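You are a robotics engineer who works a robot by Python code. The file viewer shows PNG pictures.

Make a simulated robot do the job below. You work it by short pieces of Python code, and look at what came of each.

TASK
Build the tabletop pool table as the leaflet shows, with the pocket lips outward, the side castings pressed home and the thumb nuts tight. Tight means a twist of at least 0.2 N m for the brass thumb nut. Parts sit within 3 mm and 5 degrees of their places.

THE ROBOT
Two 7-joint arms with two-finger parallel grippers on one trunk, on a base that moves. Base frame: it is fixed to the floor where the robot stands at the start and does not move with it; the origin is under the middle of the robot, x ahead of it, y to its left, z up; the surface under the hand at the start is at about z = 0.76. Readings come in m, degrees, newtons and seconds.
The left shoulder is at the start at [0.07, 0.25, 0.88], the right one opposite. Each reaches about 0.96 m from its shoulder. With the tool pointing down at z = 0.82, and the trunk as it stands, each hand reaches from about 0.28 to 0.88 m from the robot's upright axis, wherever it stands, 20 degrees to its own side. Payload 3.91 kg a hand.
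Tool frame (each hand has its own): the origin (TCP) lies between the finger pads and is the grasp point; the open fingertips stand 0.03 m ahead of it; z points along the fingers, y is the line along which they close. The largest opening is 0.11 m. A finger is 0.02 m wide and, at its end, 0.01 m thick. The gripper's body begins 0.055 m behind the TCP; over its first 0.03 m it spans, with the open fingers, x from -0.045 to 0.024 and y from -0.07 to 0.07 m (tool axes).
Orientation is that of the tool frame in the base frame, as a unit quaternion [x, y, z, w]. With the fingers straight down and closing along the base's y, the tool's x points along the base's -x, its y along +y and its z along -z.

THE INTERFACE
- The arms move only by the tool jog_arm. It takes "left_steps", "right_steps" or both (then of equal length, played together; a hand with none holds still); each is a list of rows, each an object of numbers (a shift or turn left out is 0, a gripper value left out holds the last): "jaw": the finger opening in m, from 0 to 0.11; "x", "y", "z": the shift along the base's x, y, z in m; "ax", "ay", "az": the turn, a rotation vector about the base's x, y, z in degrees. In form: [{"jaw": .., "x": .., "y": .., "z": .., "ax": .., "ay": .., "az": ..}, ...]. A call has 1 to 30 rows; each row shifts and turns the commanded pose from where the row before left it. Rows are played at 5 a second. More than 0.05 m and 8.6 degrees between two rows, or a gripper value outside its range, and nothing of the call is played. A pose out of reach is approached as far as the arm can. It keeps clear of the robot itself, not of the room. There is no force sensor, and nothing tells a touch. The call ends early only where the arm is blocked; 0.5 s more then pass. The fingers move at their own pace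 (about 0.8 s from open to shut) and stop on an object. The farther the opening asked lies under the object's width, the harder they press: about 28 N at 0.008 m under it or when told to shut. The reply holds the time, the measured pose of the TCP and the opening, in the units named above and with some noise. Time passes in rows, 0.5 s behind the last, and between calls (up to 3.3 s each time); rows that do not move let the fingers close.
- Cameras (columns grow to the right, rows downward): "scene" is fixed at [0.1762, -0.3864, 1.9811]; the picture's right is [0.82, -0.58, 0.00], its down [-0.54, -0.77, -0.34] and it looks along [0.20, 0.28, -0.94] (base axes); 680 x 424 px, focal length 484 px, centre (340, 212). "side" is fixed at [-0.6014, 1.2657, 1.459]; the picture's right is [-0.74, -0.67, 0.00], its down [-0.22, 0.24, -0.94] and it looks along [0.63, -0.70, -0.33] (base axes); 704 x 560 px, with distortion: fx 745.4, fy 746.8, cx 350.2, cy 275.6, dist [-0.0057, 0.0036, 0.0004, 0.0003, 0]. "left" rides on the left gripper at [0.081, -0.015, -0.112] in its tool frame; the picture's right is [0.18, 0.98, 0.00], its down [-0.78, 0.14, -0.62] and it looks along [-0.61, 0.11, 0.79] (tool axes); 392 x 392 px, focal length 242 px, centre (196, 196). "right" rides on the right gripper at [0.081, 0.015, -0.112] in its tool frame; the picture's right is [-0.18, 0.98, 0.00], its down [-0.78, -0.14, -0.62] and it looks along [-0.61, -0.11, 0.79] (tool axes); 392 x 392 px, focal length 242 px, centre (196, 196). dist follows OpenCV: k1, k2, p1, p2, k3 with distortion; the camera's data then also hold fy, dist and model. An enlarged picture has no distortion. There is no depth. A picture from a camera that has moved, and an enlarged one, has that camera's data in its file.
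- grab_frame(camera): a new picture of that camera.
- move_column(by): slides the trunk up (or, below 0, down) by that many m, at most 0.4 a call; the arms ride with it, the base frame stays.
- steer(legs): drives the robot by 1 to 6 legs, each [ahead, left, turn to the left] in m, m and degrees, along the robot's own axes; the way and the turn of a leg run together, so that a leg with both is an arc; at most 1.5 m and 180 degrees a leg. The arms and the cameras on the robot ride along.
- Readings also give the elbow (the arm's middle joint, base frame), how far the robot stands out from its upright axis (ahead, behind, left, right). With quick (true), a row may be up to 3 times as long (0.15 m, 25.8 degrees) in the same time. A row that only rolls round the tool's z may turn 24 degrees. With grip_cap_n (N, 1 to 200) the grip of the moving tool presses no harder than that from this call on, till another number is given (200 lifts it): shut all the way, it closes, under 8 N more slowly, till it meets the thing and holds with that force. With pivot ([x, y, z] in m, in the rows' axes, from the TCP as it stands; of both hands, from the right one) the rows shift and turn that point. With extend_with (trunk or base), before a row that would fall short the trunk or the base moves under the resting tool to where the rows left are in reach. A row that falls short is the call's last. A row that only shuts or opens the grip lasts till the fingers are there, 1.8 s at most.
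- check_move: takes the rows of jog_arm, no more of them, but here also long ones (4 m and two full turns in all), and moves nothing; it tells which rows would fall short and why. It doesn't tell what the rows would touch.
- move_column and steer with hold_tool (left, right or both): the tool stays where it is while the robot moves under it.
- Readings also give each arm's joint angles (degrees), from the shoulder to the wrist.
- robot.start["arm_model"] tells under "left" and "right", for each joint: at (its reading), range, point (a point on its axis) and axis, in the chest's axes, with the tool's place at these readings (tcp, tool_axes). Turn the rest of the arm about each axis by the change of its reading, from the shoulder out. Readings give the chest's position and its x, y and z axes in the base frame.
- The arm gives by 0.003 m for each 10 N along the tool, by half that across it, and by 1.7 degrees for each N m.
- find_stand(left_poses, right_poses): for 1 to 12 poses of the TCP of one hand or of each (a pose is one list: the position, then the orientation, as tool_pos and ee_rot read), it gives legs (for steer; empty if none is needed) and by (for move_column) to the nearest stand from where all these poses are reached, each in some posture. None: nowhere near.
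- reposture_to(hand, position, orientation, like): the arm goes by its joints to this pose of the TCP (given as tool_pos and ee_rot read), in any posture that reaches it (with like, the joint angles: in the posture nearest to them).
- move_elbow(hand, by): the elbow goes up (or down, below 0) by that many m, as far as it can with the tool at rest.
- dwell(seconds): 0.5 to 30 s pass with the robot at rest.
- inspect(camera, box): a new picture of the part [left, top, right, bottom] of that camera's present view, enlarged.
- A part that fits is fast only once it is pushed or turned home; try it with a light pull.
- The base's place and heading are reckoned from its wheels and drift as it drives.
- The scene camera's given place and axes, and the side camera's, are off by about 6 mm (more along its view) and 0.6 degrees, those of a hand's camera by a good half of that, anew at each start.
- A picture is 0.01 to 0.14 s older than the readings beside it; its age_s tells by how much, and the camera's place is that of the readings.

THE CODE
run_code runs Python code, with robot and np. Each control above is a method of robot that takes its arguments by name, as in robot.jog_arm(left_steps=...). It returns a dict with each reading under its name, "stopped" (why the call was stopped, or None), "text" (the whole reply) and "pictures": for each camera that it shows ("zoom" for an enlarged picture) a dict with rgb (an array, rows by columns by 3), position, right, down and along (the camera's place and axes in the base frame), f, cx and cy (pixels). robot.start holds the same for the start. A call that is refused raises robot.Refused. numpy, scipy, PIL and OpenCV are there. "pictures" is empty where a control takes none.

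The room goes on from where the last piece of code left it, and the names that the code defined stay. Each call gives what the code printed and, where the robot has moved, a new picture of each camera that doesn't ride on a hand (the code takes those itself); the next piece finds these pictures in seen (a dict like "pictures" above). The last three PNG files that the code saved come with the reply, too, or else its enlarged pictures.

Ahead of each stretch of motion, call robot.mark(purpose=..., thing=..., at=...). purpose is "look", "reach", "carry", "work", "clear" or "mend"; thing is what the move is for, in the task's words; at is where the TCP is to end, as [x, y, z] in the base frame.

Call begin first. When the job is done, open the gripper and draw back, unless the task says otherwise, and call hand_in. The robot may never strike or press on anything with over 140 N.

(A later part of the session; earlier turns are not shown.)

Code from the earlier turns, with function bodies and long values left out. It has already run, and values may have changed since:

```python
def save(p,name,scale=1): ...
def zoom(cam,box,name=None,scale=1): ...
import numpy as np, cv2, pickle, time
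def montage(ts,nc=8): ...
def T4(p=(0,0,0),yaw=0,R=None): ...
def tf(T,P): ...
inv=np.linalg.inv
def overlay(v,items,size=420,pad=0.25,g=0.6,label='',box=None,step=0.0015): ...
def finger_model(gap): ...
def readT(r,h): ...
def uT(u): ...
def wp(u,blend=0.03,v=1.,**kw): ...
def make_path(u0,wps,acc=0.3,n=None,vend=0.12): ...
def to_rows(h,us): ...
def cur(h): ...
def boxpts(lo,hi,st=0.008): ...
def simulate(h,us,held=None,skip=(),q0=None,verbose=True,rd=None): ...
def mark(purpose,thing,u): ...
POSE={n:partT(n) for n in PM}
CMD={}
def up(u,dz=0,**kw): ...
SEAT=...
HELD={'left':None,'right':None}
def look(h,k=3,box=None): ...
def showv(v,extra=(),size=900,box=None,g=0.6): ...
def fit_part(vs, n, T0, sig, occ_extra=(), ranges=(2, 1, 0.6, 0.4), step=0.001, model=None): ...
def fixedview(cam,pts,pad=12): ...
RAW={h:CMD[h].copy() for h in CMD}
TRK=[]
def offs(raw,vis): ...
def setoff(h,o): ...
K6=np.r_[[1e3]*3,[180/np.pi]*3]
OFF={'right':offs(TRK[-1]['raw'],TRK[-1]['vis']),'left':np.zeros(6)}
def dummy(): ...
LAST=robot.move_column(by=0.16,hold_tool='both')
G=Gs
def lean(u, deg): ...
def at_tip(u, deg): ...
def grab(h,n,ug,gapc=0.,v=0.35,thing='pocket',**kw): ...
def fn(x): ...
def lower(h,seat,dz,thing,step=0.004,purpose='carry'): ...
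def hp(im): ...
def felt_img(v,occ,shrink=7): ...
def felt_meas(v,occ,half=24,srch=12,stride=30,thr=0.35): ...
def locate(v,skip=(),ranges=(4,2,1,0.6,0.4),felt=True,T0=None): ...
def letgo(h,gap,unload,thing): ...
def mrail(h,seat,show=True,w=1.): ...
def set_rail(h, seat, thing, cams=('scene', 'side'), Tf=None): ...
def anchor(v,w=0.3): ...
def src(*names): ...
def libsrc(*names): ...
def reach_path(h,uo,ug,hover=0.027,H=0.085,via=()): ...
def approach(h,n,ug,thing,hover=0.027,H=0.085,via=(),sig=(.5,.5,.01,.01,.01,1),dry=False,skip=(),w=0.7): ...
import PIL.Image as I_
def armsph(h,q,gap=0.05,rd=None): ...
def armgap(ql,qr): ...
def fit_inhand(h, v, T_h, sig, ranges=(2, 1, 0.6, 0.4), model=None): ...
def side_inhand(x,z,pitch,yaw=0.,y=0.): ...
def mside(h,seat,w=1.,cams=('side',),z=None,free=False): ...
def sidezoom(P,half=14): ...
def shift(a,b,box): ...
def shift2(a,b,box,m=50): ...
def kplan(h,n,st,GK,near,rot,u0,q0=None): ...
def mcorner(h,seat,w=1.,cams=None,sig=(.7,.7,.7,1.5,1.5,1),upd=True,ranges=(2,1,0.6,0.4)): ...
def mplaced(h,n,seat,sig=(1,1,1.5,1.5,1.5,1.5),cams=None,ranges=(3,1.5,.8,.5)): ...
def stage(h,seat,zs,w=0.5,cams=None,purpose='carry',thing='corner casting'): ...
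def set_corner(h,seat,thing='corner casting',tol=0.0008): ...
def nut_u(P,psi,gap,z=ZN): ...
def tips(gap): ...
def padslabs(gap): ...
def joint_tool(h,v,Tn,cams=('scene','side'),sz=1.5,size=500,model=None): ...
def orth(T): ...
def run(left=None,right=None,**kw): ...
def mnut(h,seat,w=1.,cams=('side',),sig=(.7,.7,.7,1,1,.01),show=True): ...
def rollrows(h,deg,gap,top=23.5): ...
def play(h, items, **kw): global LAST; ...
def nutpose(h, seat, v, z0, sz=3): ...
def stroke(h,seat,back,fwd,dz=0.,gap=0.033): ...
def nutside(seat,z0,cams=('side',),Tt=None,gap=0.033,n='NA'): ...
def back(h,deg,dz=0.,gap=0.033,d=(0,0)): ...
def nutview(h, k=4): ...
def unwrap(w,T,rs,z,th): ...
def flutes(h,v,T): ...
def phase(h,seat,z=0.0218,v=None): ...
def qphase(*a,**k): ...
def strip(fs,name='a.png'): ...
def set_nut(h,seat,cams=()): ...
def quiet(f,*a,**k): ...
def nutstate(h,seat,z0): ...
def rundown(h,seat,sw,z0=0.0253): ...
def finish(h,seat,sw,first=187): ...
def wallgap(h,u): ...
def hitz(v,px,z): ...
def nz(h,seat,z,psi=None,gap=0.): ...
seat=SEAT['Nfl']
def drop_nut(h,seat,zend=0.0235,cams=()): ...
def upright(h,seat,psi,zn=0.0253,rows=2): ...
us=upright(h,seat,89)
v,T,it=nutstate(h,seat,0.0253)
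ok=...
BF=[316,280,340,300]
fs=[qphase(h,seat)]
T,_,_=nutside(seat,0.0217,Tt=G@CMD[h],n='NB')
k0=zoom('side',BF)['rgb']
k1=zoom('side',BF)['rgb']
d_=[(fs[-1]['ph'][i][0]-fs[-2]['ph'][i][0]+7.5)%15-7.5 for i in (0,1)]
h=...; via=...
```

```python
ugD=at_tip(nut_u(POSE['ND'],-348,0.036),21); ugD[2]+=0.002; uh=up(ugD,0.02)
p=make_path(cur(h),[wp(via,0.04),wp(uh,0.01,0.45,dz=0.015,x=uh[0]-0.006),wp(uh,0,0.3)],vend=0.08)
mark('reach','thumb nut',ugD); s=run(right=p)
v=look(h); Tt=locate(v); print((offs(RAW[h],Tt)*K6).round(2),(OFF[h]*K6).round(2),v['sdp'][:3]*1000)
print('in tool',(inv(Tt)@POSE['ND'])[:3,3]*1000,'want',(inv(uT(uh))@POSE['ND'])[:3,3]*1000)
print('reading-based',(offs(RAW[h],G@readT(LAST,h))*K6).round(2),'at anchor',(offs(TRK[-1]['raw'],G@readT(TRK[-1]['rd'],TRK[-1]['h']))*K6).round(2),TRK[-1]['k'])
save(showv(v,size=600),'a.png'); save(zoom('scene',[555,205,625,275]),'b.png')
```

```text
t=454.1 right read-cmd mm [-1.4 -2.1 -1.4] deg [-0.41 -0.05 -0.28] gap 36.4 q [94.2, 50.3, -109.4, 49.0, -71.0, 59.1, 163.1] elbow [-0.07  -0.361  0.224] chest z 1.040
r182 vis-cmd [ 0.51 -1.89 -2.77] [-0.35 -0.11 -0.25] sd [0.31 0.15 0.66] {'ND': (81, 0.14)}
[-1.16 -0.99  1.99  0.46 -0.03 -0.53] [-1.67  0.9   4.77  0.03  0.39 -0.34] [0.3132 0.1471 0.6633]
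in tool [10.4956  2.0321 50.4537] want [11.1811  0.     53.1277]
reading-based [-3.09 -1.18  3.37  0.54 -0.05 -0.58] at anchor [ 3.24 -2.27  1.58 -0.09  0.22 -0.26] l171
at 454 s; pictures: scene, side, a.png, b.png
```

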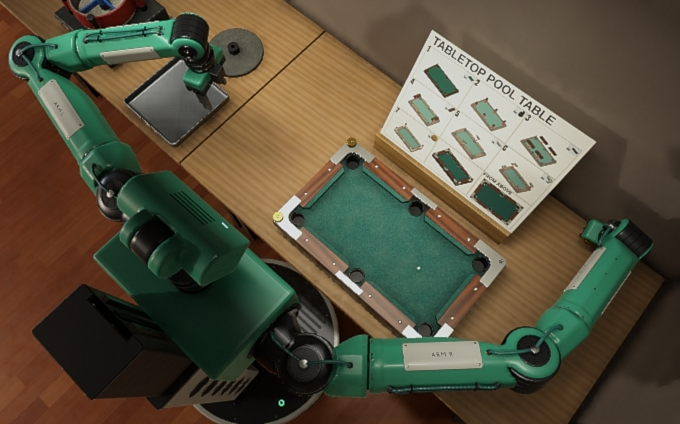

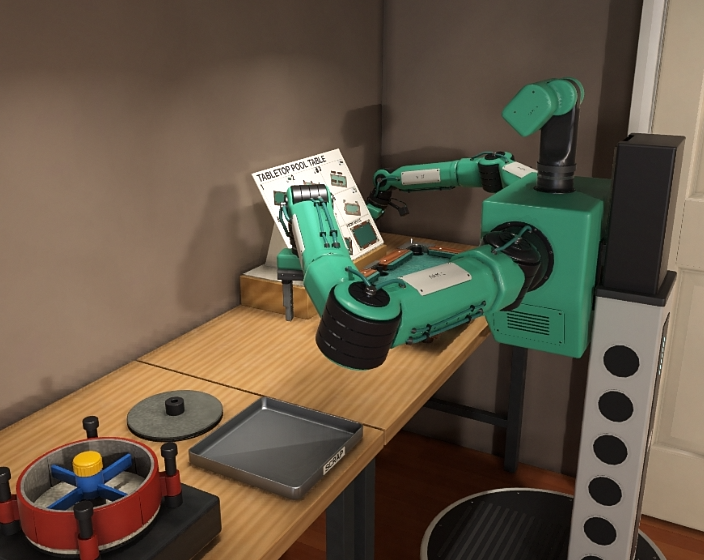

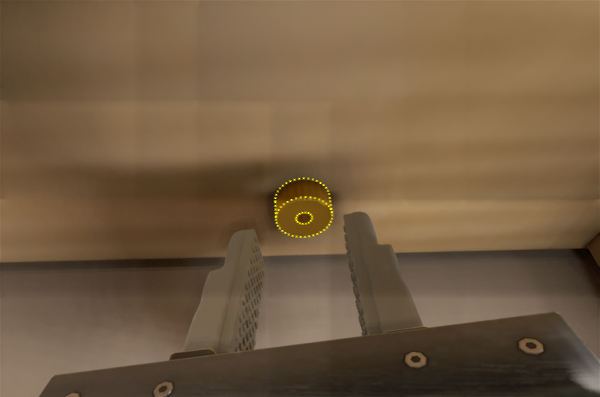

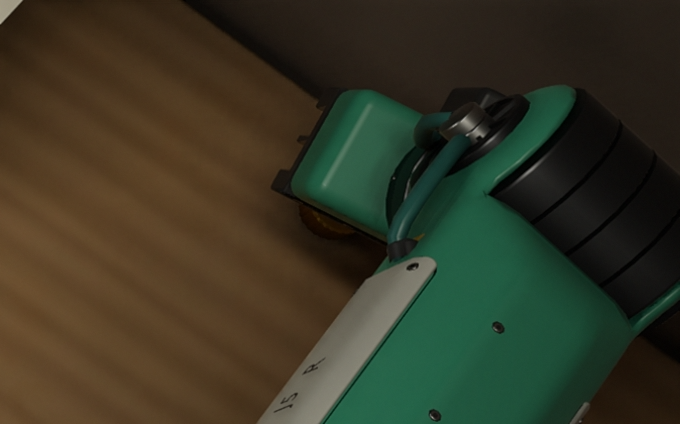

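```python
o=offs(RAW[h],Tt); o[:3]=[-0.0024,-0.0013,0.0032]; setoff(h,o)
s=grab(h,'ND',ugD,gapc=0.,thing='thumb nut'); print((HELD[h][1][:3,3]*1000).round(2))
v=look(h); Tt=locate(v); Th,it=fit_inhand(h,v,HELD[h][1],(.8,.8,.8,.3,.3,.01)); Th2,it2=fit_inhand(h,v,HELD[h][1],(.8,.8,.8,3,3,.01)); save(overlay(v,it,size=500,pad=0.3),'a.png')
Tnom=HELD[h][1].copy(); Tnom[0,3]=Th[0,3]; Tnom[2,3]=Th[2,3]; HELD[h]=('ND',Tnom)
seat=SEAT['Nfr']
for ps in (-270,-240):
    ut=nz(h,seat,0.0365,ps); print(ut)
    u0=cur(h); v1=up(u0,0.022); v1[0]-=0.008; v2=lean(np.array([0.30,-0.365,0.07,-325,0,0,0.]),21)
    p=make_path(u0,[wp(v1,0.012,0.6),wp(v2,0.04),wp(ut,0.02,z=0.098),wp(ut,0.005,0.45,dz=0.012),wp(ut,0,0.22)],vend=0.06); Q_,EL=simulate(h,p,held=HELD[h]); print(Q_[:,6].max(),EL.min(0))
    r=robot.check_move(right_steps=to_rows(h,p)[0]); print(r['text'][:300])
```

```text
t=456.2 right read-cmd mm [ 0.7  0.4 -1.1] deg [-0.18 -0.01 -0.15] gap 22.7 q [92.2, 49.7, -109.2, 48.2, -70.7, 57.6, 162.6] elbow [-0.072 -0.357  0.214] chest z 1.040
[ 4.01 -0.   34.46]
r183 vis-cmd [ 1.22 -0.28 -0.56] [-0.2   0.01 -0.11] sd [2. 2. 2.] {}
 fit ND shift [ 0.12 -0.18  0.05  0.03  0.06 -0.  ] sd [0.38 0.1  0.32 0.28 0.27 0.01] [(106, 91, 0.12)]
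 in hand mm [ 3.92 -0.21 34.44] tilt [-20.58  -0.04] yaw -167.17
 fit ND shift [-0.   -0.1   0.12  0.61  0.39 -0.  ] sd [0.46 0.15 0.36 0.82 0.6  0.01] [(107, 93, 0.13)]
 in hand mm [ 3.99 -0.1  34.33] tilt [-20.77  -0.68] yaw -167.14
[   0.137    -0.2457    0.0701 -270.       21.       -0.        0.    ]
right 15 rows; ikerr 0.0000 q_end [ 106.   73. -105.   97.  -66.   82.  112.] margin [62. 72. 37. 45. 92. 30.  9.] elbow [-0.21  -0.443  0.243]
   close: ['held-table 3@0.0', 'held-stud1-1 4@14.5', 'finger-table 5@0.0', 'finger-stud1-1 8@14.5', 'body-wall 16@0.0']
163.10957862848986 [-0.2102 -0.4433  0.2146]
every row is in reach
[   0.1413   -0.2445    0.0701 -240.       18.1865   10.5       0.    ]
right 19 rows; ikerr 0.0000 q_end [ 104.   67. -104.   91.  -64.   92.   83.] margin [63. 72. 37. 45. 92. 21.  9.] elbow [-0.174 -0.428  0.248]
   close: ['held-table 3@0.0', 'held-stud1-1 4@18.5', 'finger-table 5@0.0', 'finger-stud1-1 7@18.5', 'body-wall 16@0.0']
163.13419372196054 [-0.1736 -0.4281  0.2146]
every row is in reach
at 456 s; pictures: scene, side, a.png
```

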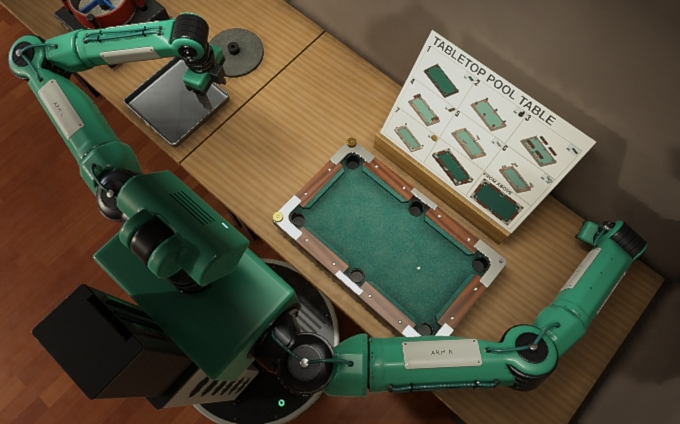

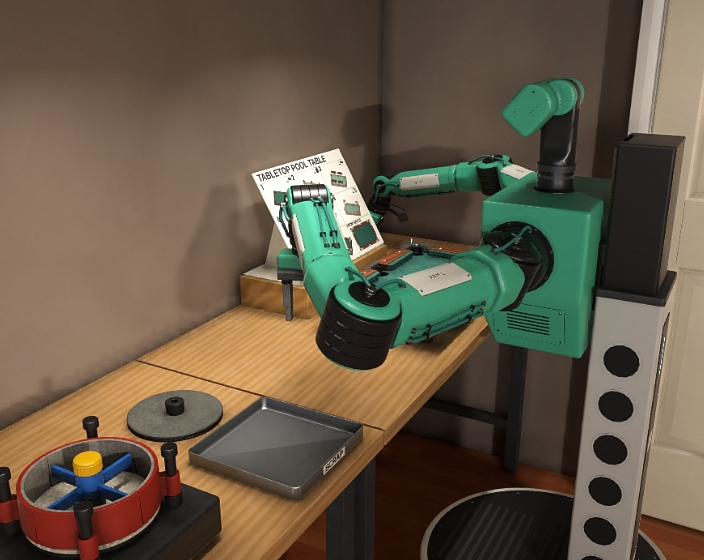

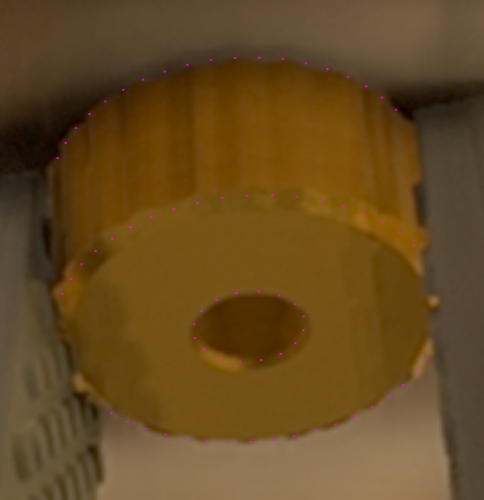

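```python
mark('carry','thumb nut',nz(h,seat,0.0215,-240)); s=run(right=p)
if not s: v,Tp=mnut(h,seat,sig=(.7,.7,.5,2,2,.01))
```

```text
t=460.4 right read-cmd mm [-1.8  0.6 -0.6] deg [-0.07  0.25  0.19] gap 22.7 q [105.4, 67.8, -104.3, 91.4, -63.2, 92.5, 83.4] elbow [-0.173 -0.428  0.246] chest z 1.037
r184 vis-cmd [ 0.23 -0.62 -0.85] [0.08 0.04 0.27] sd [0.06 0.08 0.15] {'bed': (161, 0.08), 'RD': (344, 0.09), 'RE': (92, 0.18), 'KC': (20, 0.08), 'KD': (158, 0.12), 'PC': (29, 0.44), 'felt': (7, 0.06, 0.96)}
 fit ND shift [-0.01 -0.2   0.04  0.51  1.35 -0.  ] sd [0.38 0.14 0.3  0.76 0.57 0.01] [(107, 99, 0.14)]
 in hand mm [ 3.95 -0.19 34.39] tilt [-21.66  -0.78] yaw -167.06
 nut nominal [ 0.08 -0.6  35.67] fitted [ 0.27 -0.54 35.71] tilt [ 0.24 -0.05]
 offset now [-2.17 -1.92  2.35 -0.07  0.68 -0.42] w 1.0
at 460 s; pictures: scene, side, a.png
```

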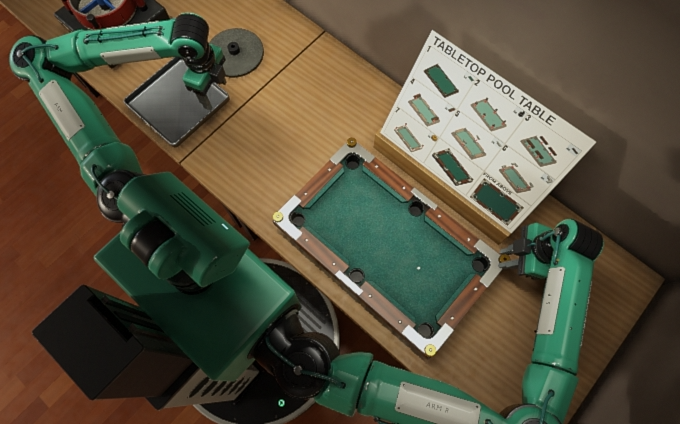

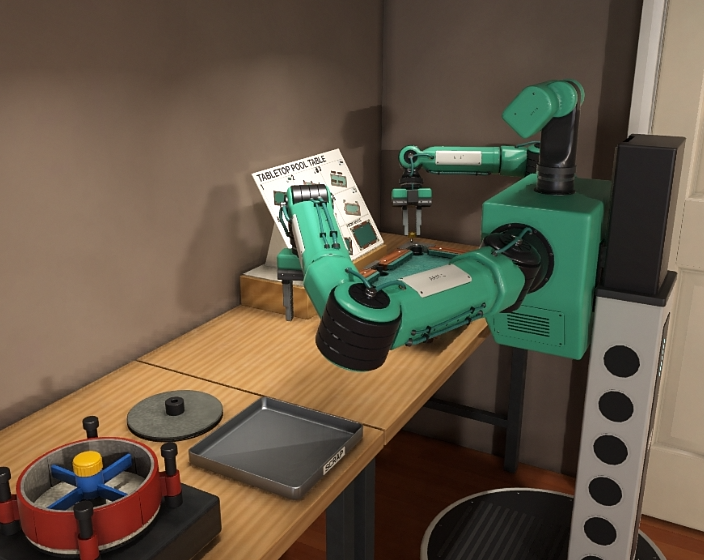

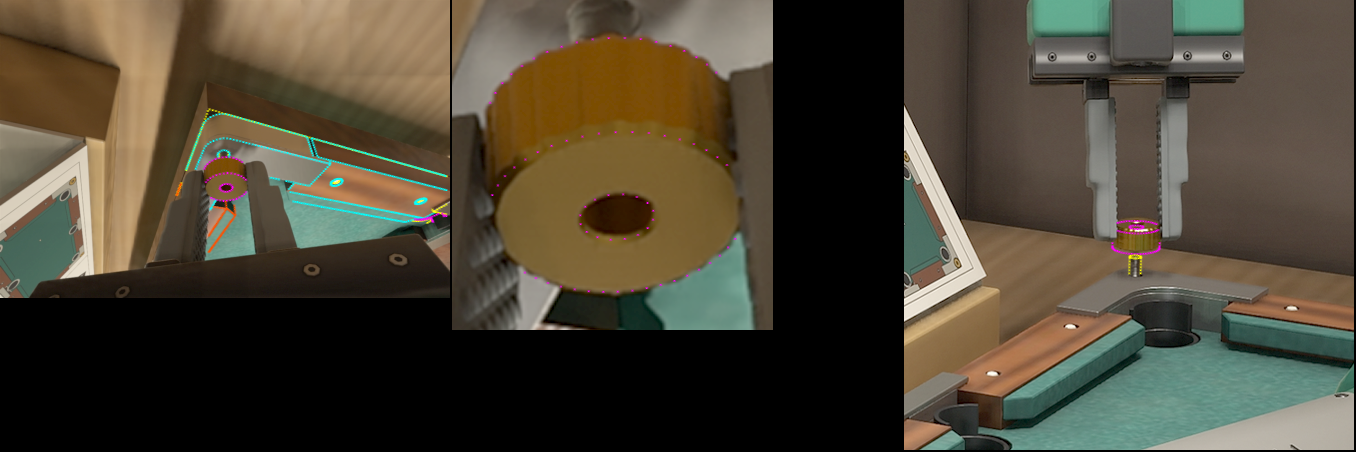

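```python
vs=[fixedview(c,tf(Tp,boxpts([-.02,-.02,-.005],[.02,.02,.018],0.05)),1) for c in ('scene','side')]
for w_ in vs: w_['mask'][:]=True
Tf,itf=fit_part(vs,'ND',Tp,(1,1,1,2,2,.01),occ_extra=[(finger_model(0.0227),v['Tt'])]); e=(Tf[:3,3]-Tp[:3,3])*1000; print('fixed-hand',e.round(2),'tilt',np.degrees(Tf[:2,2]).round(2))
save(montage([overlay(w_,[i],size=400,pad=0.4) for w_,i in zip(vs,itf)],2),'b.png')
ok=False
if np.abs(e[:2]).max()<0.7:
    o=OFF[h].copy(); o[:2]+=e[:2]/2000; setoff(h,o)
    ok=drop_nut(h,seat,cams=('side',))
    T,_,_=nutside(seat,0.0253,cams=('scene','side'),Tt=G@CMD[h],gap=0.023,n='ND'); print('fixed',((T[:3,3]-[*seat[:2,3],0])*1000).round(2))
print(ok)
```

```text
fit ND shift [-0.96  0.14  1.28 -0.69  0.98  0.  ] sd [0.1  0.14 0.09 0.65 0.43 0.01] [(87, 86, 0.11), (119, 118, 0.19)]
fixed-hand [ 0.17 -0.96  1.28] tilt [-0.72  0.66]
False
at 460 s; pictures: b.png
```

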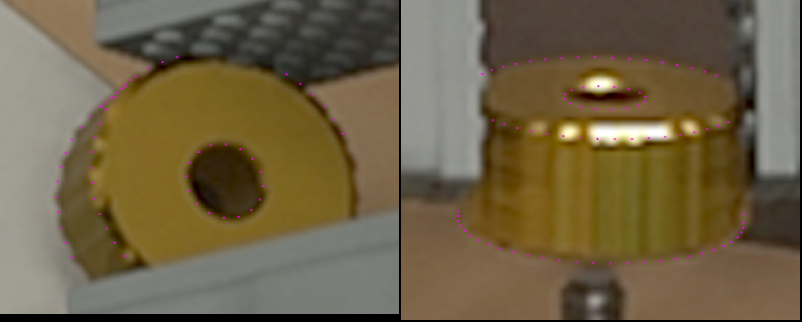

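```python
Tn=Tp.copy(); Tn[:3,3]=tf(Tf,[0,0,.007])-Tp[:3,2]*.007; print((Tn[:3,3]-[*seat[:2,3],0])*1000); HELD[h]=('ND',inv(v['Tt'])@Tn)
def nutfix(h,seat):
    T0=G@CMD[h]@HELD[h][1]; vs=[fixedview(c,tf(T0,boxpts([-.02,-.02,-.005],[.02,.02,.018],0.05)),1) for c in ('scene','side')]
    for w_ in vs: w_['mask'][:]=True
    Tf,itf=fit_part(vs,HELD[h][0],T0,(1,1,1.5,.5,.5,.01),occ_extra=[(finger_model(0.0227),G@CMD[h])]); print('  fixed',((Tf[:3,3]-[*seat[:2,3],0])*1000).round(2)); save(montage([overlay(w_,[i],size=400,pad=0.4) for w_,i in zip(vs,itf)],2),'b.png'); return Tf,T0
u0=cur(h); u1=nz(h,seat,0.0342); s=run(right=np.array([(u0+u1)/2,u1]))
Tf,T0=nutfix(h,seat); ok=False
if np.linalg.norm(Tf[:2,3]-seat[:2,3])<0.0009:
    o=OFF[h].copy(); o[:3]+=0.6*(Tf[:3,3]-T0[:3,3]); setoff(h,o)
    s=run(right=np.array([nz(h,seat,z) for z in (0.0328,0.031,0.029,0.0275)])); Tf,T0=nutfix(h,seat)
    if Tf[2,3]<0.0295:
        o=OFF[h].copy(); o[:3]+=0.6*(Tf[:3,3]-T0[:3,3]); setoff(h,o)
        s=run(right=np.array([nz(h,seat,z) for z in (0.026,0.0247,0.0237)])); Tf,T0=nutfix(h,seat); ok=True
print(ok)
```

```text
[ 0.1333 -1.4689 36.9507]
t=461.2 right read-cmd mm [-0.1  0.7  0.4] deg [-0.15  0.16 -0.18] gap 22.7 q [105.2, 68.0, -104.2, 91.8, -63.5, 91.8, 83.4] elbow [-0.179 -0.431  0.248] chest z 1.037
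 fit ND shift [-0.79 -0.79 -0.24 -0.28  0.4   0.  ] sd [0.1  0.11 0.09 0.4  0.34 0.01] [(80, 79, 0.1), (120, 120, 0.17)]
  fixed [ 1.   -0.51 33.96]
False
at 461 s; pictures: scene, side, b.png
```

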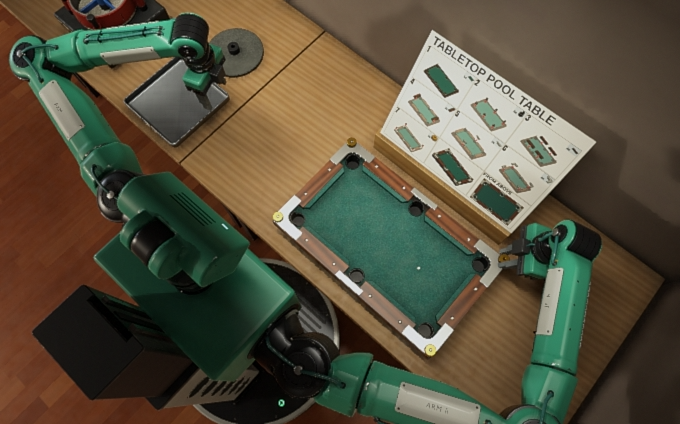

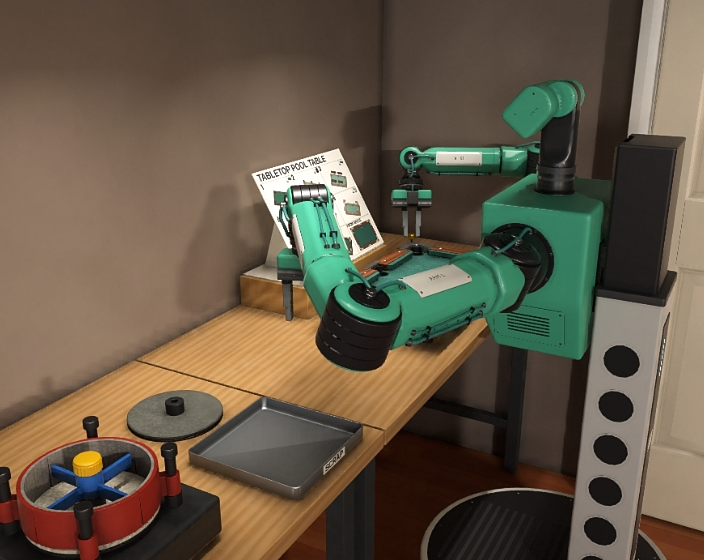

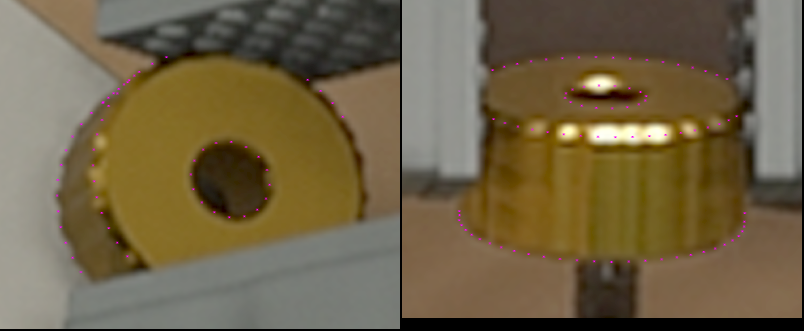

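```python
o=OFF[h].copy(); o[:3]+=0.75*(Tf[:3,3]-T0[:3,3]); setoff(h,o)
s=run(right=np.array([nz(h,seat,z) for z in (0.0336,0.0328,0.0313,0.0295,0.028)])); Tf,T0=nutfix(h,seat); ok=False
if Tf[2,3]<0.0297:
    o=OFF[h].copy(); o[:3]+=0.6*(Tf[:3,3]-T0[:3,3]); setoff(h,o)
    s=run(right=np.array([nz(h,seat,z) for z in (0.0263,0.0249,0.0238)])); Tf,T0=nutfix(h,seat); ok=True
print(ok)
```

```text
t=462.6 right read-cmd mm [-1.9  1.1  0.9] deg [-0.15  0.22 -0.09] gap 22.7 q [104.6, 68.1, -104.4, 92.1, -63.8, 91.2, 83.4] elbow [-0.179 -0.429  0.248] chest z 1.037
 fit ND shift [ 0.33  0.14 -0.13 -0.23  0.48 -0.  ] sd [0.1  0.11 0.09 0.4  0.35 0.01] [(86, 83, 0.08), (120, 120, 0.2)]
  fixed [-0.24  0.27 27.87]
t=463.4 right read-cmd mm [-1.6 -0.5  1.9] deg [-0.15  0.16 -0.18] gap 22.7 q [106.3, 67.9, -107.2, 92.1, -63.2, 90.0, 82.8] elbow [-0.179 -0.429  0.248] chest z 1.038
 fit ND shift [-0.09  0.14  1.41 -0.   -0.07 -0.  ] sd [0.1  0.11 0.09 0.42 0.36 0.01] [(84, 82, 0.12), (116, 116, 0.18)]
  fixed [-0.1  -0.12 25.21]
True
at 463 s; pictures: scene, side, b.png
```

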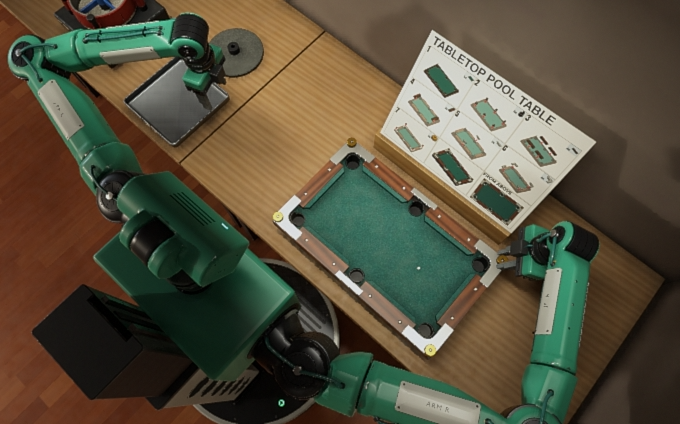

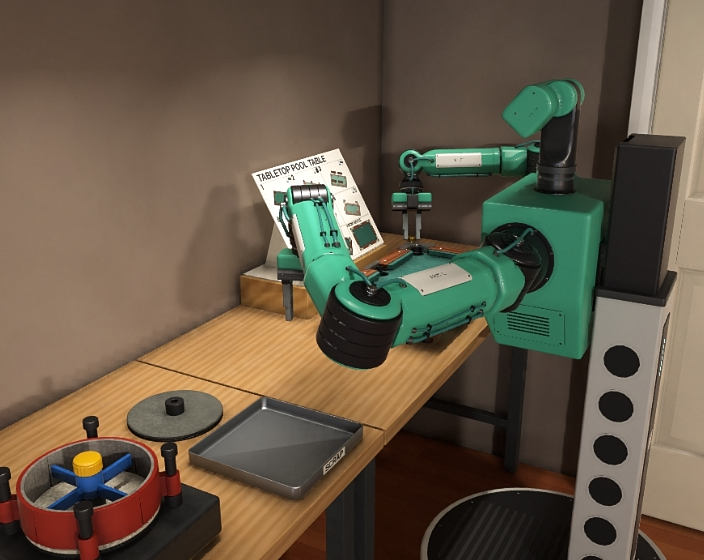

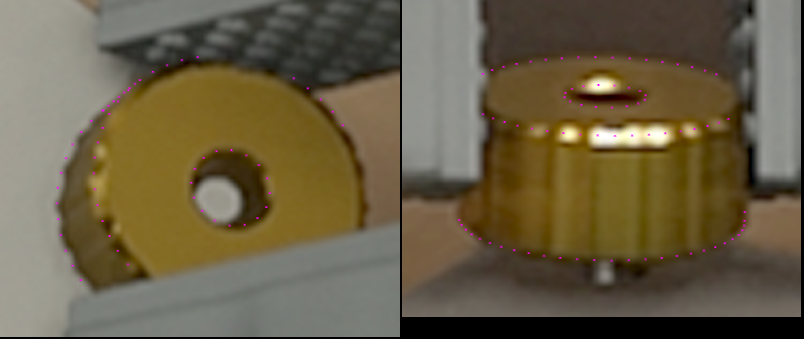

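```python
us=upright(h,seat,cur(h)[3],rows=4); Q_,_=simulate(h,us,skip=['ND'])
sw=np.array([up(us[-1],psi=ps) for ps in np.r_[np.arange(-240,20,12.),np.arange(16,-315,-12.)]]); Q2,E2=simulate(h,sw,q0=Q_[-1],skip=['ND']); print(Q2[:,6].min(),Q2[:,6].max(),E2.min(0),E2.max(0))
s=run(right=us)
v,T,it=nutstate(h,seat,0.0253); anchor(v,0.9); ih=(inv(v['Tt'])@T)[:2,3]
print([l for l in LAST['text'].split('\n') if 'allow' in l]); save(showv(v,it,size=500),'a.png')
```

```text
right 5 rows; ikerr 0.0000 q_end [ 110.   68. -110.  103.  -83.   88.   94.] margin [60. 79. 37. 41. 81. 25. 78.] elbow [-0.18  -0.428  0.261]
   close: ['finger-KD_0 3@0.0', 'finger-KD_1 3@0.0', 'finger-stud1-1 4@0.0']
right 50 rows; ikerr 0.0000 q_end [ 112.   67. -111.  103.  -82.   87.  162.] margin [58. 79. 36. 41. 80. 26. 10.] elbow [-0.18  -0.428  0.265]
   close: ['finger-KD_0 7@0.0', 'finger-KD_1 7@0.0']
-161.6270699922645 162.0803853917227 [-0.1803 -0.4294  0.2502] [-0.1797 -0.4278  0.2648]
t=465.1 right read-cmd mm [-1.2  1.7  0.5] deg [-0.21  0.25 -0.06] gap 32.6 q [110.0, 68.4, -108.5, 104.2, -82.9, 88.1, 94.6] elbow [-0.182 -0.429  0.259] chest z 1.038
   nut z 25.31 hand z 59.19 in hand [ 0.13 -0.08 33.89] hand xy [ 0.27 -0.17]
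 offset now [-1.29 -2.3   2.69  0.31  0.27 -0.35] w 0.9
["right joints allow a turn about the tool's z of: [70.0, -260.0]"]
at 465 s; pictures: scene, side, a.png
```

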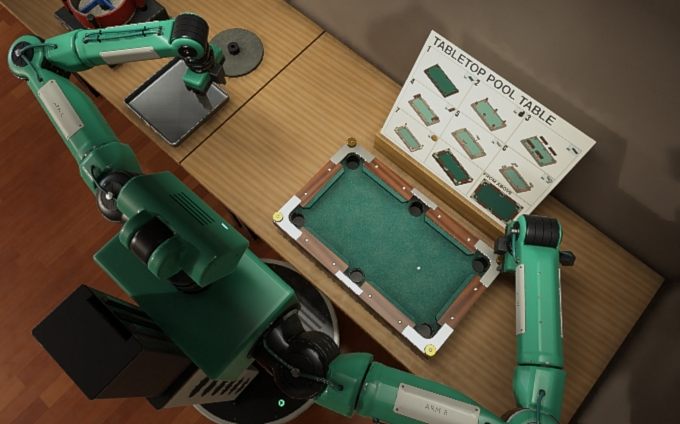

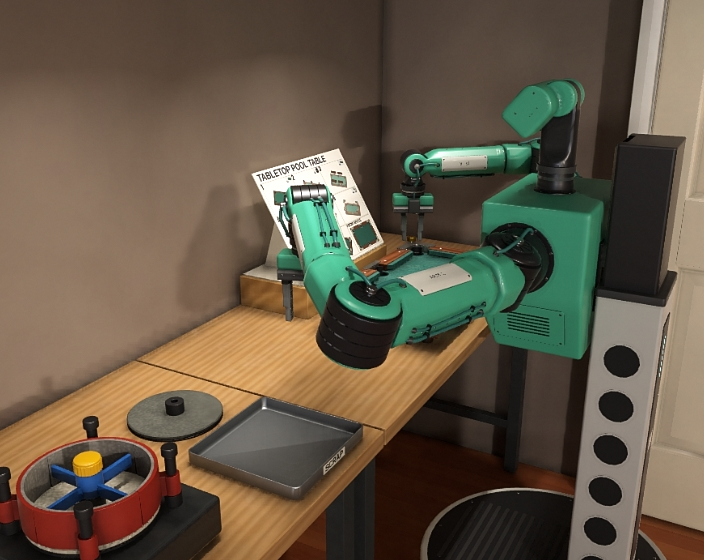

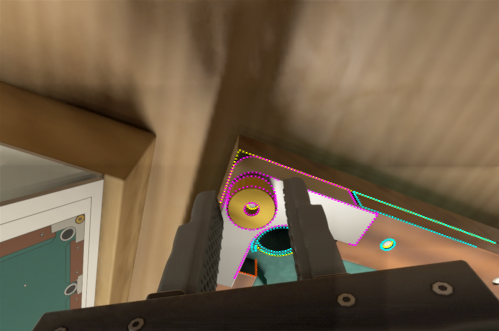

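```python
mark('work','thumb nut',nz(h,seat,0.0215))
s=play(h,rollrows(h,-257,0.033)); v,T,it=nutstate(h,seat,0.0253); ih=(inv(v['Tt'])@T)[:2,3]; ok=False
if not s and np.abs(ih).max()<0.0015:
    s=play(h,[dict(jaw=0.),dict(jaw=0.,d=[0,0,-0.0024])])
    ok=rundown(h,seat,325)
print(ok)
```

```text
t=467.9 right psi 17.3 read-cmd mm [-1.9  0.3 -0.4] deg [-0.05  0.12 -0.48] gap 32.6 q [104.8, 69.3, -102.2, 104.8, -84.8, 89.4, -162.4] elbow [-0.187 -0.433  0.247] [': [330.0, -10.0]']
   nut z 26.00 hand z 59.39 in hand [-0.42 -0.57 33.41] hand xy [-1.28  0.24]
t=468.7 right psi 17.3 read-cmd mm [-2.2 -0.5  2.4] deg [-0.05  0.12 -0.48] gap 23.1 q [104.8, 69.3, -102.1, 104.6, -84.8, 89.4, -162.5] elbow [-0.187 -0.433  0.247] [': [330.0, -10.0]']
   nut z 25.83 hand z 59.48 in hand [-0.19  0.24 33.65] hand xy [-0.73 -0.31]
t=472.1 right psi -307.7 read-cmd mm [-3.6 -0.6  0.5] deg [-0.29 -0.27 -0.42] gap 23.1 q [111.3, 68.4, -109.9, 104.5, -83.0, 87.5, 162.5] elbow [-0.186 -0.429  0.259] [': [10.0, -330.0]']
   nut z 24.30 hand z 57.58 in hand [-0.2   0.08 33.27] hand xy [-0.16 -0.1 ]
t=476.2 right psi 17.3 read-cmd mm [-3.   1.  -0.1] deg [-0.27  0.35 -0.36] gap 32.9 q [106.2, 69.1, -103.7, 104.5, -84.1, 89.1, -162.5] elbow [-0.186 -0.432  0.247] [': [330.0, -10.0]']
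   nut z 24.96 hand z 56.52 in hand [-0.14 -0.05 31.57] hand xy [-0.75 -0.22]
t=480.0 right psi -307.7 read-cmd mm [-2.3 -0.6 -1.8] deg [-0.44 -0.16 -0.38] gap 23.1 q [109.9, 68.6, -109.2, 104.7, -83.6, 87.1, 162.8] elbow [-0.185 -0.432  0.259] [': [10.0, -330.0]']
t=484.2 right psi 17.3 read-cmd mm [-2.6  0.8 -0.7] deg [-0.52  0.13 -0.71] gap 33.4 q [106.2, 69.2, -103.8, 104.7, -84.3, 88.8, -162.2] elbow [-0.185 -0.435  0.249] [': [330.0, -10.0]']
   nut z 24.00 hand z 55.72 in hand [-0.25 -0.23 31.73] hand xy [-0.89 -0.06]
t=488.0 right psi -307.7 read-cmd mm [-1.4 -0.5 -2. ] deg [-0.44 -0.02 -0.09] gap 23.2 q [110.5, 68.4, -109.5, 104.5, -83.1, 87.3, 162.7] elbow [-0.184 -0.431  0.257] [': [10.0, -330.0]']
t=492.1 right psi 17.3 read-cmd mm [-1.8 -0.2 -0.9] deg [-0.05  0.01 -0.6 ] gap 32.9 q [104.9, 69.2, -102.7, 104.7, -84.9, 89.0, -162.4] elbow [-0.184 -0.435  0.245] [': [330.0, -10.0]']
   nut z 23.07 hand z 55.36 in hand [ 0.   -0.34 32.29] hand xy [-0.7   0.29]
t=496.0 right psi -307.7 read-cmd mm [-1.7 -0.2 -1.7] deg [-0.35 -0.2  -0.28] gap 22.4 q [110.9, 68.4, -110.1, 104.6, -83.2, 87.0, 162.7] elbow [-0.186 -0.431  0.259] [': [10.0, -330.0]']
   nut z 21.51 hand z 53.53 in hand [ 0.09  0.21 32.02] hand xy [0.09 0.13]
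True
at 496 s; pictures: scene, side, a.png
```

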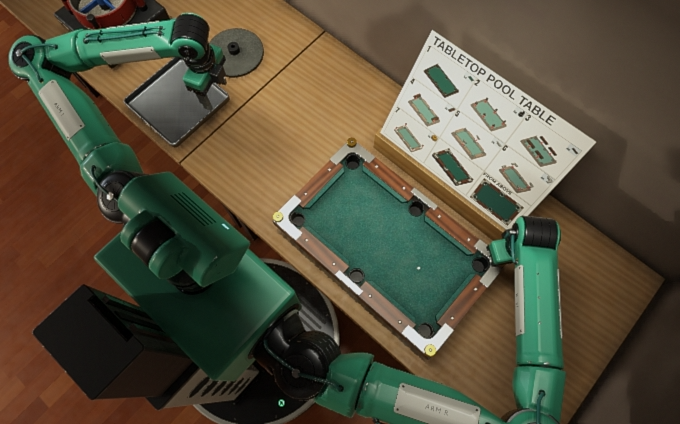

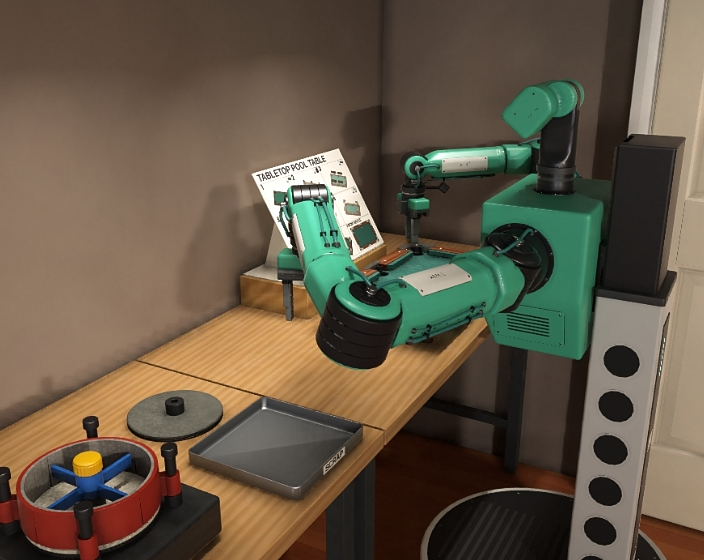

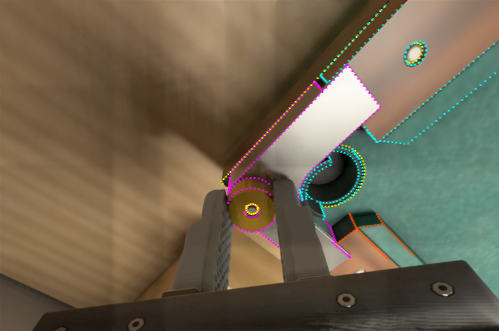

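```python
import inspect as _i
print(h, seat[:3,3] if hasattr(seat,'shape') and seat.shape==(4,4) else seat)
print(cur('right'), cur('left'))
print(HELD.keys(), HELD['right'][0] if HELD['right'] else None)
```

```text
right [ 0.137  -0.237   0.0215]
[   0.1372   -0.2371    0.0551 -307.663     0.2454   -0.2043    0.    ] [ -0.02   0.56   0.13 -70.     0.     0.     0.07]
dict_keys(['left', 'right']) ND
at 496 s; pictures: none, as the robot has not moved
```

```python
mark('work','thumb nut',nz(h,seat,0.0215)); back(h,300); fs=[qphase(h,seat)]
play(h,[dict(jaw=0.)]+rollrows(h,205,0.)); fs.append(qphase(h,seat))
play(h,[dict(roll=7.5,jaw=0.)]); fs.append(qphase(h,seat)); strip(fs)
```

```text
t=499.7 right psi -7.7 read-cmd mm [-1.6 -0.1 -1.2] deg [-0.03  0.19 -0.59] gap 32.7 q [104.8, 69.2, -103.0, 104.6, -84.9, 88.6, -137.4] elbow [-0.185 -0.431  0.249] [': [310.0, -30.0]']
   >>> hand psi -7.5 flute phase [(np.float64(5.6), np.float64(0.66)), (np.float64(4.9), np.float64(0.58))] nut z 22.03 gap 0.0327
t=502.5 right psi -212.7 read-cmd mm [-2.2  0.4 -0.8] deg [ 0.12 -0.23 -0.06] gap 23.3 q [108.0, 68.6, -107.0, 104.6, -84.0, 88.0, 67.5] elbow [-0.181 -0.434  0.255] [' [100.0, -240.0]']
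   >>> hand psi -212.3 flute phase [(np.float64(12.8), np.float64(0.63)), (np.float64(13.8), np.float64(0.62))] nut z 20.41 gap 0.0233
t=503.3 right psi -220.2 read-cmd mm [-2.1  0.5 -0.8] deg [-0.22 -0.3   0.09] gap 22.6 q [107.8, 68.6, -106.7, 104.6, -84.0, 88.1, 75.3] elbow [-0.181 -0.434  0.255] [': [90.0, -240.0]']
   >>> hand psi -220.1 flute phase [(np.float64(14.4), np.float64(0.53)), (np.float64(14.1), np.float64(0.68))] nut z 21.15 gap 0.0226
at 503 s; pictures: scene, side, a.png
```

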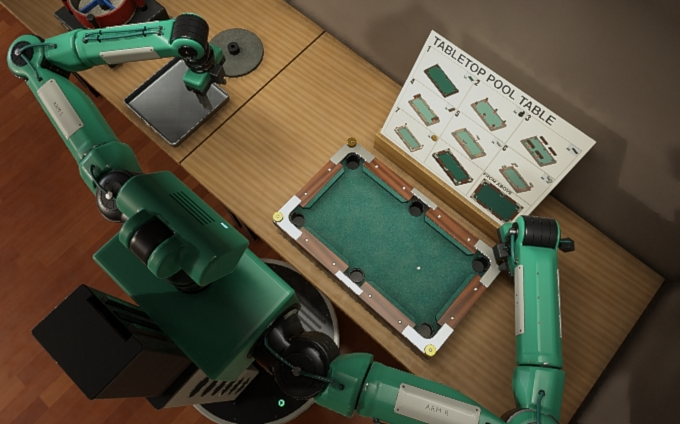

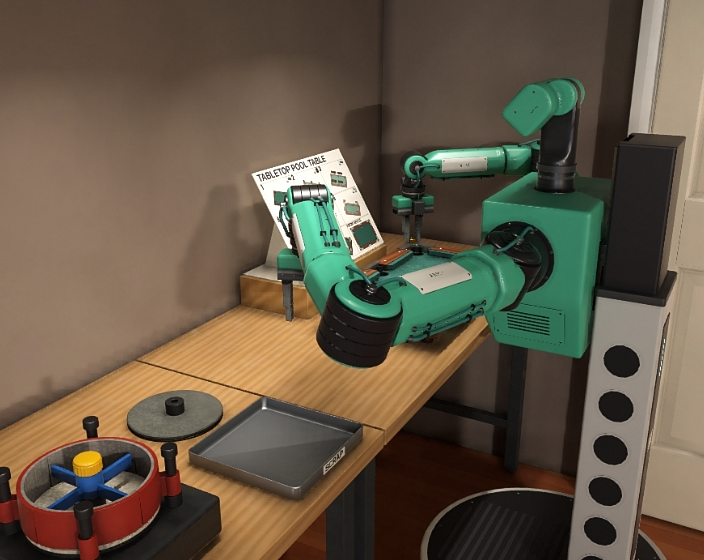

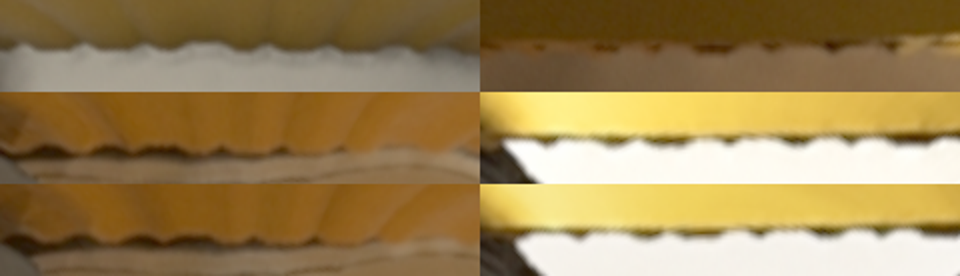

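```python
play(h,[dict(roll=22.,jaw=0.)]); fs.append(qphase(h,seat)); fs.append(qphase(h,seat)); strip(fs)
```

```text
t=503.8 right psi -242.2 read-cmd mm [-1.5  2.4 -1.1] deg [ 0.29 -0.31  0.1 ] gap 23.4 q [107.3, 68.6, -106.0, 104.5, -84.1, 88.4, 97.0] elbow [-0.182 -0.434  0.255] [': [70.0, -270.0]']
   >>> hand psi -241.5 flute phase [(np.float64(14.5), np.float64(0.5)), (np.float64(12.8), np.float64(0.65))] nut z 21.01 gap 0.0234
   >>> hand psi -241.5 flute phase [(np.float64(14.1), np.float64(0.48)), (np.float64(12.8), np.float64(0.65))] nut z 21.01 gap 0.0234
at 504 s; pictures: scene, side, a.png
```

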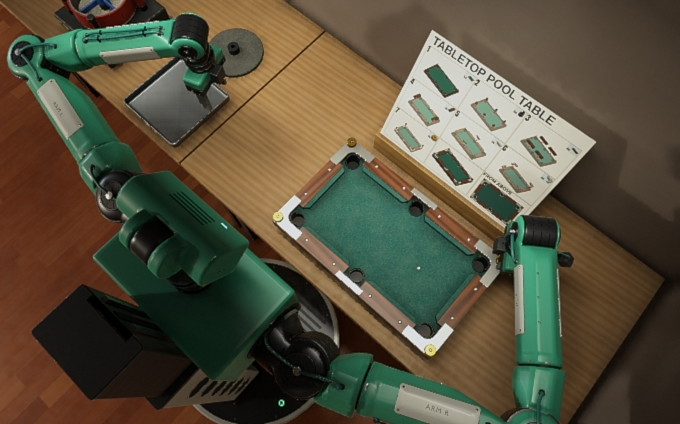

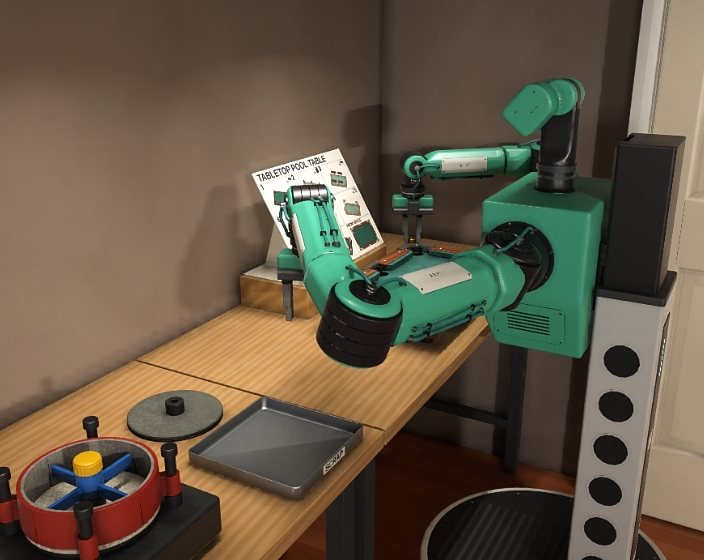

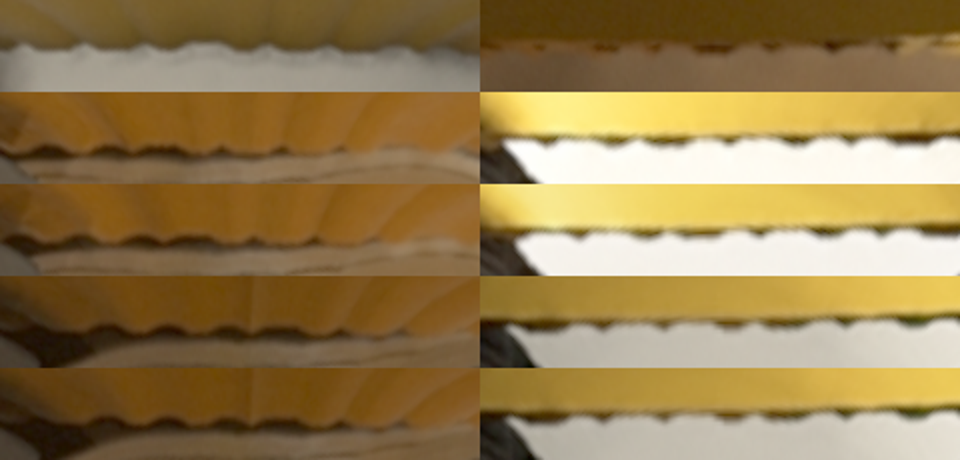

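```python
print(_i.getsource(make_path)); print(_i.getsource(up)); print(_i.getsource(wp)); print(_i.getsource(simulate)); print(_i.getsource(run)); dummy()
```

```text
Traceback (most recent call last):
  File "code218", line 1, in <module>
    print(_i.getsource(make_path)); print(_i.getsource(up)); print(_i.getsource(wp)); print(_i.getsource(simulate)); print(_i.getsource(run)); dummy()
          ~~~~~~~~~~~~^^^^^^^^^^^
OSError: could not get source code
at 504 s; pictures: none, as the robot has not moved
```

```python
POSE['ND']=T4([.137,-.237,.0213]); HELD[h]=None
u0=cur(h).copy(); u0o=u0.copy(); u0o[6]=0.042
u1=u0o.copy(); u1[2]=0.11; u1[6]=0.055
u2=u1.copy(); u2[:3]=[0.19,-0.36,0.14]; u2[6]=0.07; u2[4:6]=0
P=make_path(u0o,[wp(u1,blend=0.02),wp(u2)])
P=np.array(P); print(P.round(3)); print(simulate(h,P,skip=[]))
dummy()
```

```text
[[   0.137   -0.237    0.064 -242.163    0.245   -0.204    0.044]
 [   0.137   -0.237    0.083 -242.163    0.245   -0.204    0.049]
 [   0.141   -0.245    0.109 -242.163    0.23    -0.192    0.055]
 [   0.154   -0.277    0.12  -242.163    0.167   -0.139    0.06 ]
 [   0.168   -0.309    0.128 -242.163    0.102   -0.085    0.064]
 [   0.179   -0.335    0.134 -242.163    0.05    -0.041    0.067]
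 [   0.187   -0.352    0.138 -242.163    0.016   -0.013    0.069]
 [   0.19    -0.36     0.14  -242.163    0.       0.       0.07 ]]
right 8 rows; ikerr 0.0000 q_end [ 112.   66. -104.   79.  -82.   98.   75.] margin [58. 79. 41. 40. 80. 17. 75.] elbow [-0.171 -0.423  0.274]
   close: ['finger-ND_0 -4@0.0', 'finger-stud1-1 7@0.0', 'finger-KD_1 8@0.0', 'finger-KD_0 8@0.0']
(array([[ 107.3617,   68.1732, -105.8567,  103.5574,  -83.6597,   88.5768,   96.5454],
       [ 107.7278,   68.1408, -105.6626,  103.4859,  -83.3984,   89.0688,   96.5235],
       [ 108.5063,   68.0539, -105.2484,  103.3077,  -82.8399,   90.1173,   96.4769],
       [ 109.2786,   67.9431, -104.8359,  103.0946,  -82.2827,   91.1605,   96.4304],
       [ 110.3248,   67.8265, -104.295 ,  102.1773,  -81.5779,   92.6668,   95.7297],
       [ 111.3542,   67.6551, -103.7671,  101.1869,  -80.9116,   94.165 ,   95.0282],
       [ 111.622 ,   67.773 , -103.701 ,   98.5681,  -81.0144,   94.9306,   92.3421],
       [ 111.8674,   67.765 , -103.6437,   95.83  ,  -81.1507,   95.663 ,   89.6522],
       [ 111.9975,   67.658 , -103.6417,   92.9449,  -81.3718,   96.2408,   86.8929],
       [ 112.1035,   67.4225, -103.6478,   89.9249,  -81.6086,   96.7813,   84.1161],
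       [ 112.1699,   67.1413, -103.6596,   87.4095,  -81.8068,   97.1858,   81.8803],
       [ 112.2184,   66.7757, -103.6778,   84.7952,  -82.0115,   97.5661,   79.623 ],
       [ 112.24  ,   66.4907, -103.6937,   83.0325,  -82.1475,   97.8012,   78.136 ],
       [ 112.2529,   66.1682, -103.7127,   81.2218,  -82.285 ,   98.0261,   76.6357],
       [ 112.2559,   66.0041, -103.7229,   80.3575,  -82.3496,   98.1277,   75.9289],
       [ 112.2568,   65.8316, -103.7337,   79.4819,  -82.4143,   98.2271,   75.2186]]), array([[-0.18  , -0.4306,  0.2545],
       [-0.1801, -0.4305,  0.2557],
       [-0.1802, -0.4302,  0.2582],
       [-0.1802, -0.4299,  0.2607],
       [-0.1805, -0.4295,  0.2641],
       [-0.1805, -0.429 ,  0.2675],
       [-0.1815, -0.4294,  0.268 ],
       [-0.1817, -0.4293,  0.2687],
       [-0.1812, -0.429 ,  0.2693],
       [-0.1799, -0.4283,  0.2702],
       [-0.1783, -0.4275,  0.2711],
       [-0.1763, -0.4264,  0.2721],
       [-0.1746, -0.4255,  0.2728],
       [-0.1728, -0.4245,  0.2736],
       [-0.1718, -0.424 ,  0.274 ],
       [-0.1708, -0.4234,  0.2744]]))
at 504 s; pictures: z.png
```

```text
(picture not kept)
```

```python
mark('clear','thumb nut',u2)
s=run(right=np.vstack([u0o[None],P]))
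print(s)
v=look('right'); save(v,'a.png',2)
```

```text
t=506.2 right read-cmd mm [-0.5  1.8  0.2] deg [-0.32  0.07  0.08] gap 70.1 q [114.7, 65.9, -106.2, 79.8, -81.3, 98.2, 75.6] elbow [-0.177 -0.423  0.277] chest z 1.036
None
at 506 s; pictures: scene, side
```

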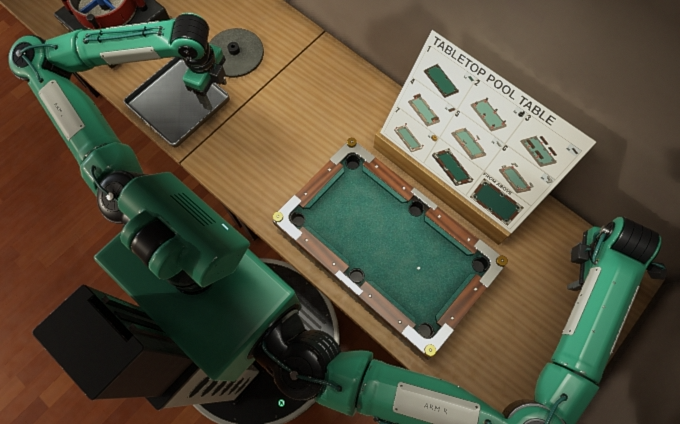

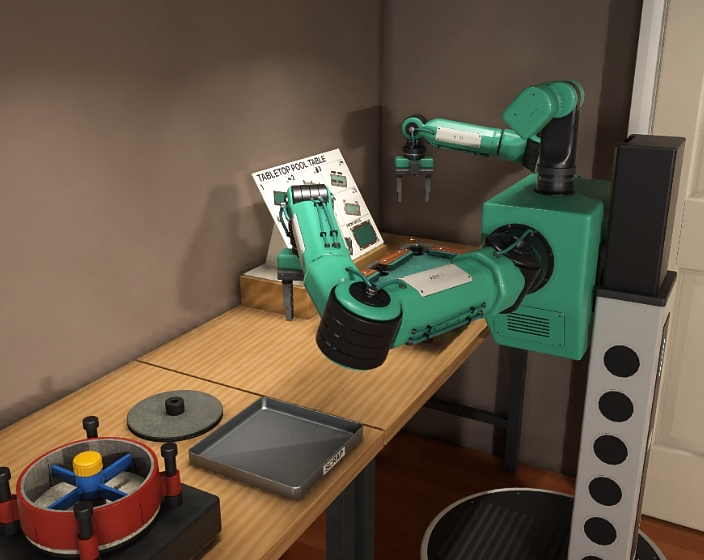

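```python
p1=zoom('scene',[260,120,520,380],'a.png',1); print(p1['rgb'].shape)
p2=zoom('scene',[380,25,600,245],'b.png',1)
p3=zoom('scene',[460,165,535,235],'c.png',1)
```

```text
(424, 680, 3)
at 506 s; pictures: a.png, b.png, c.png
```

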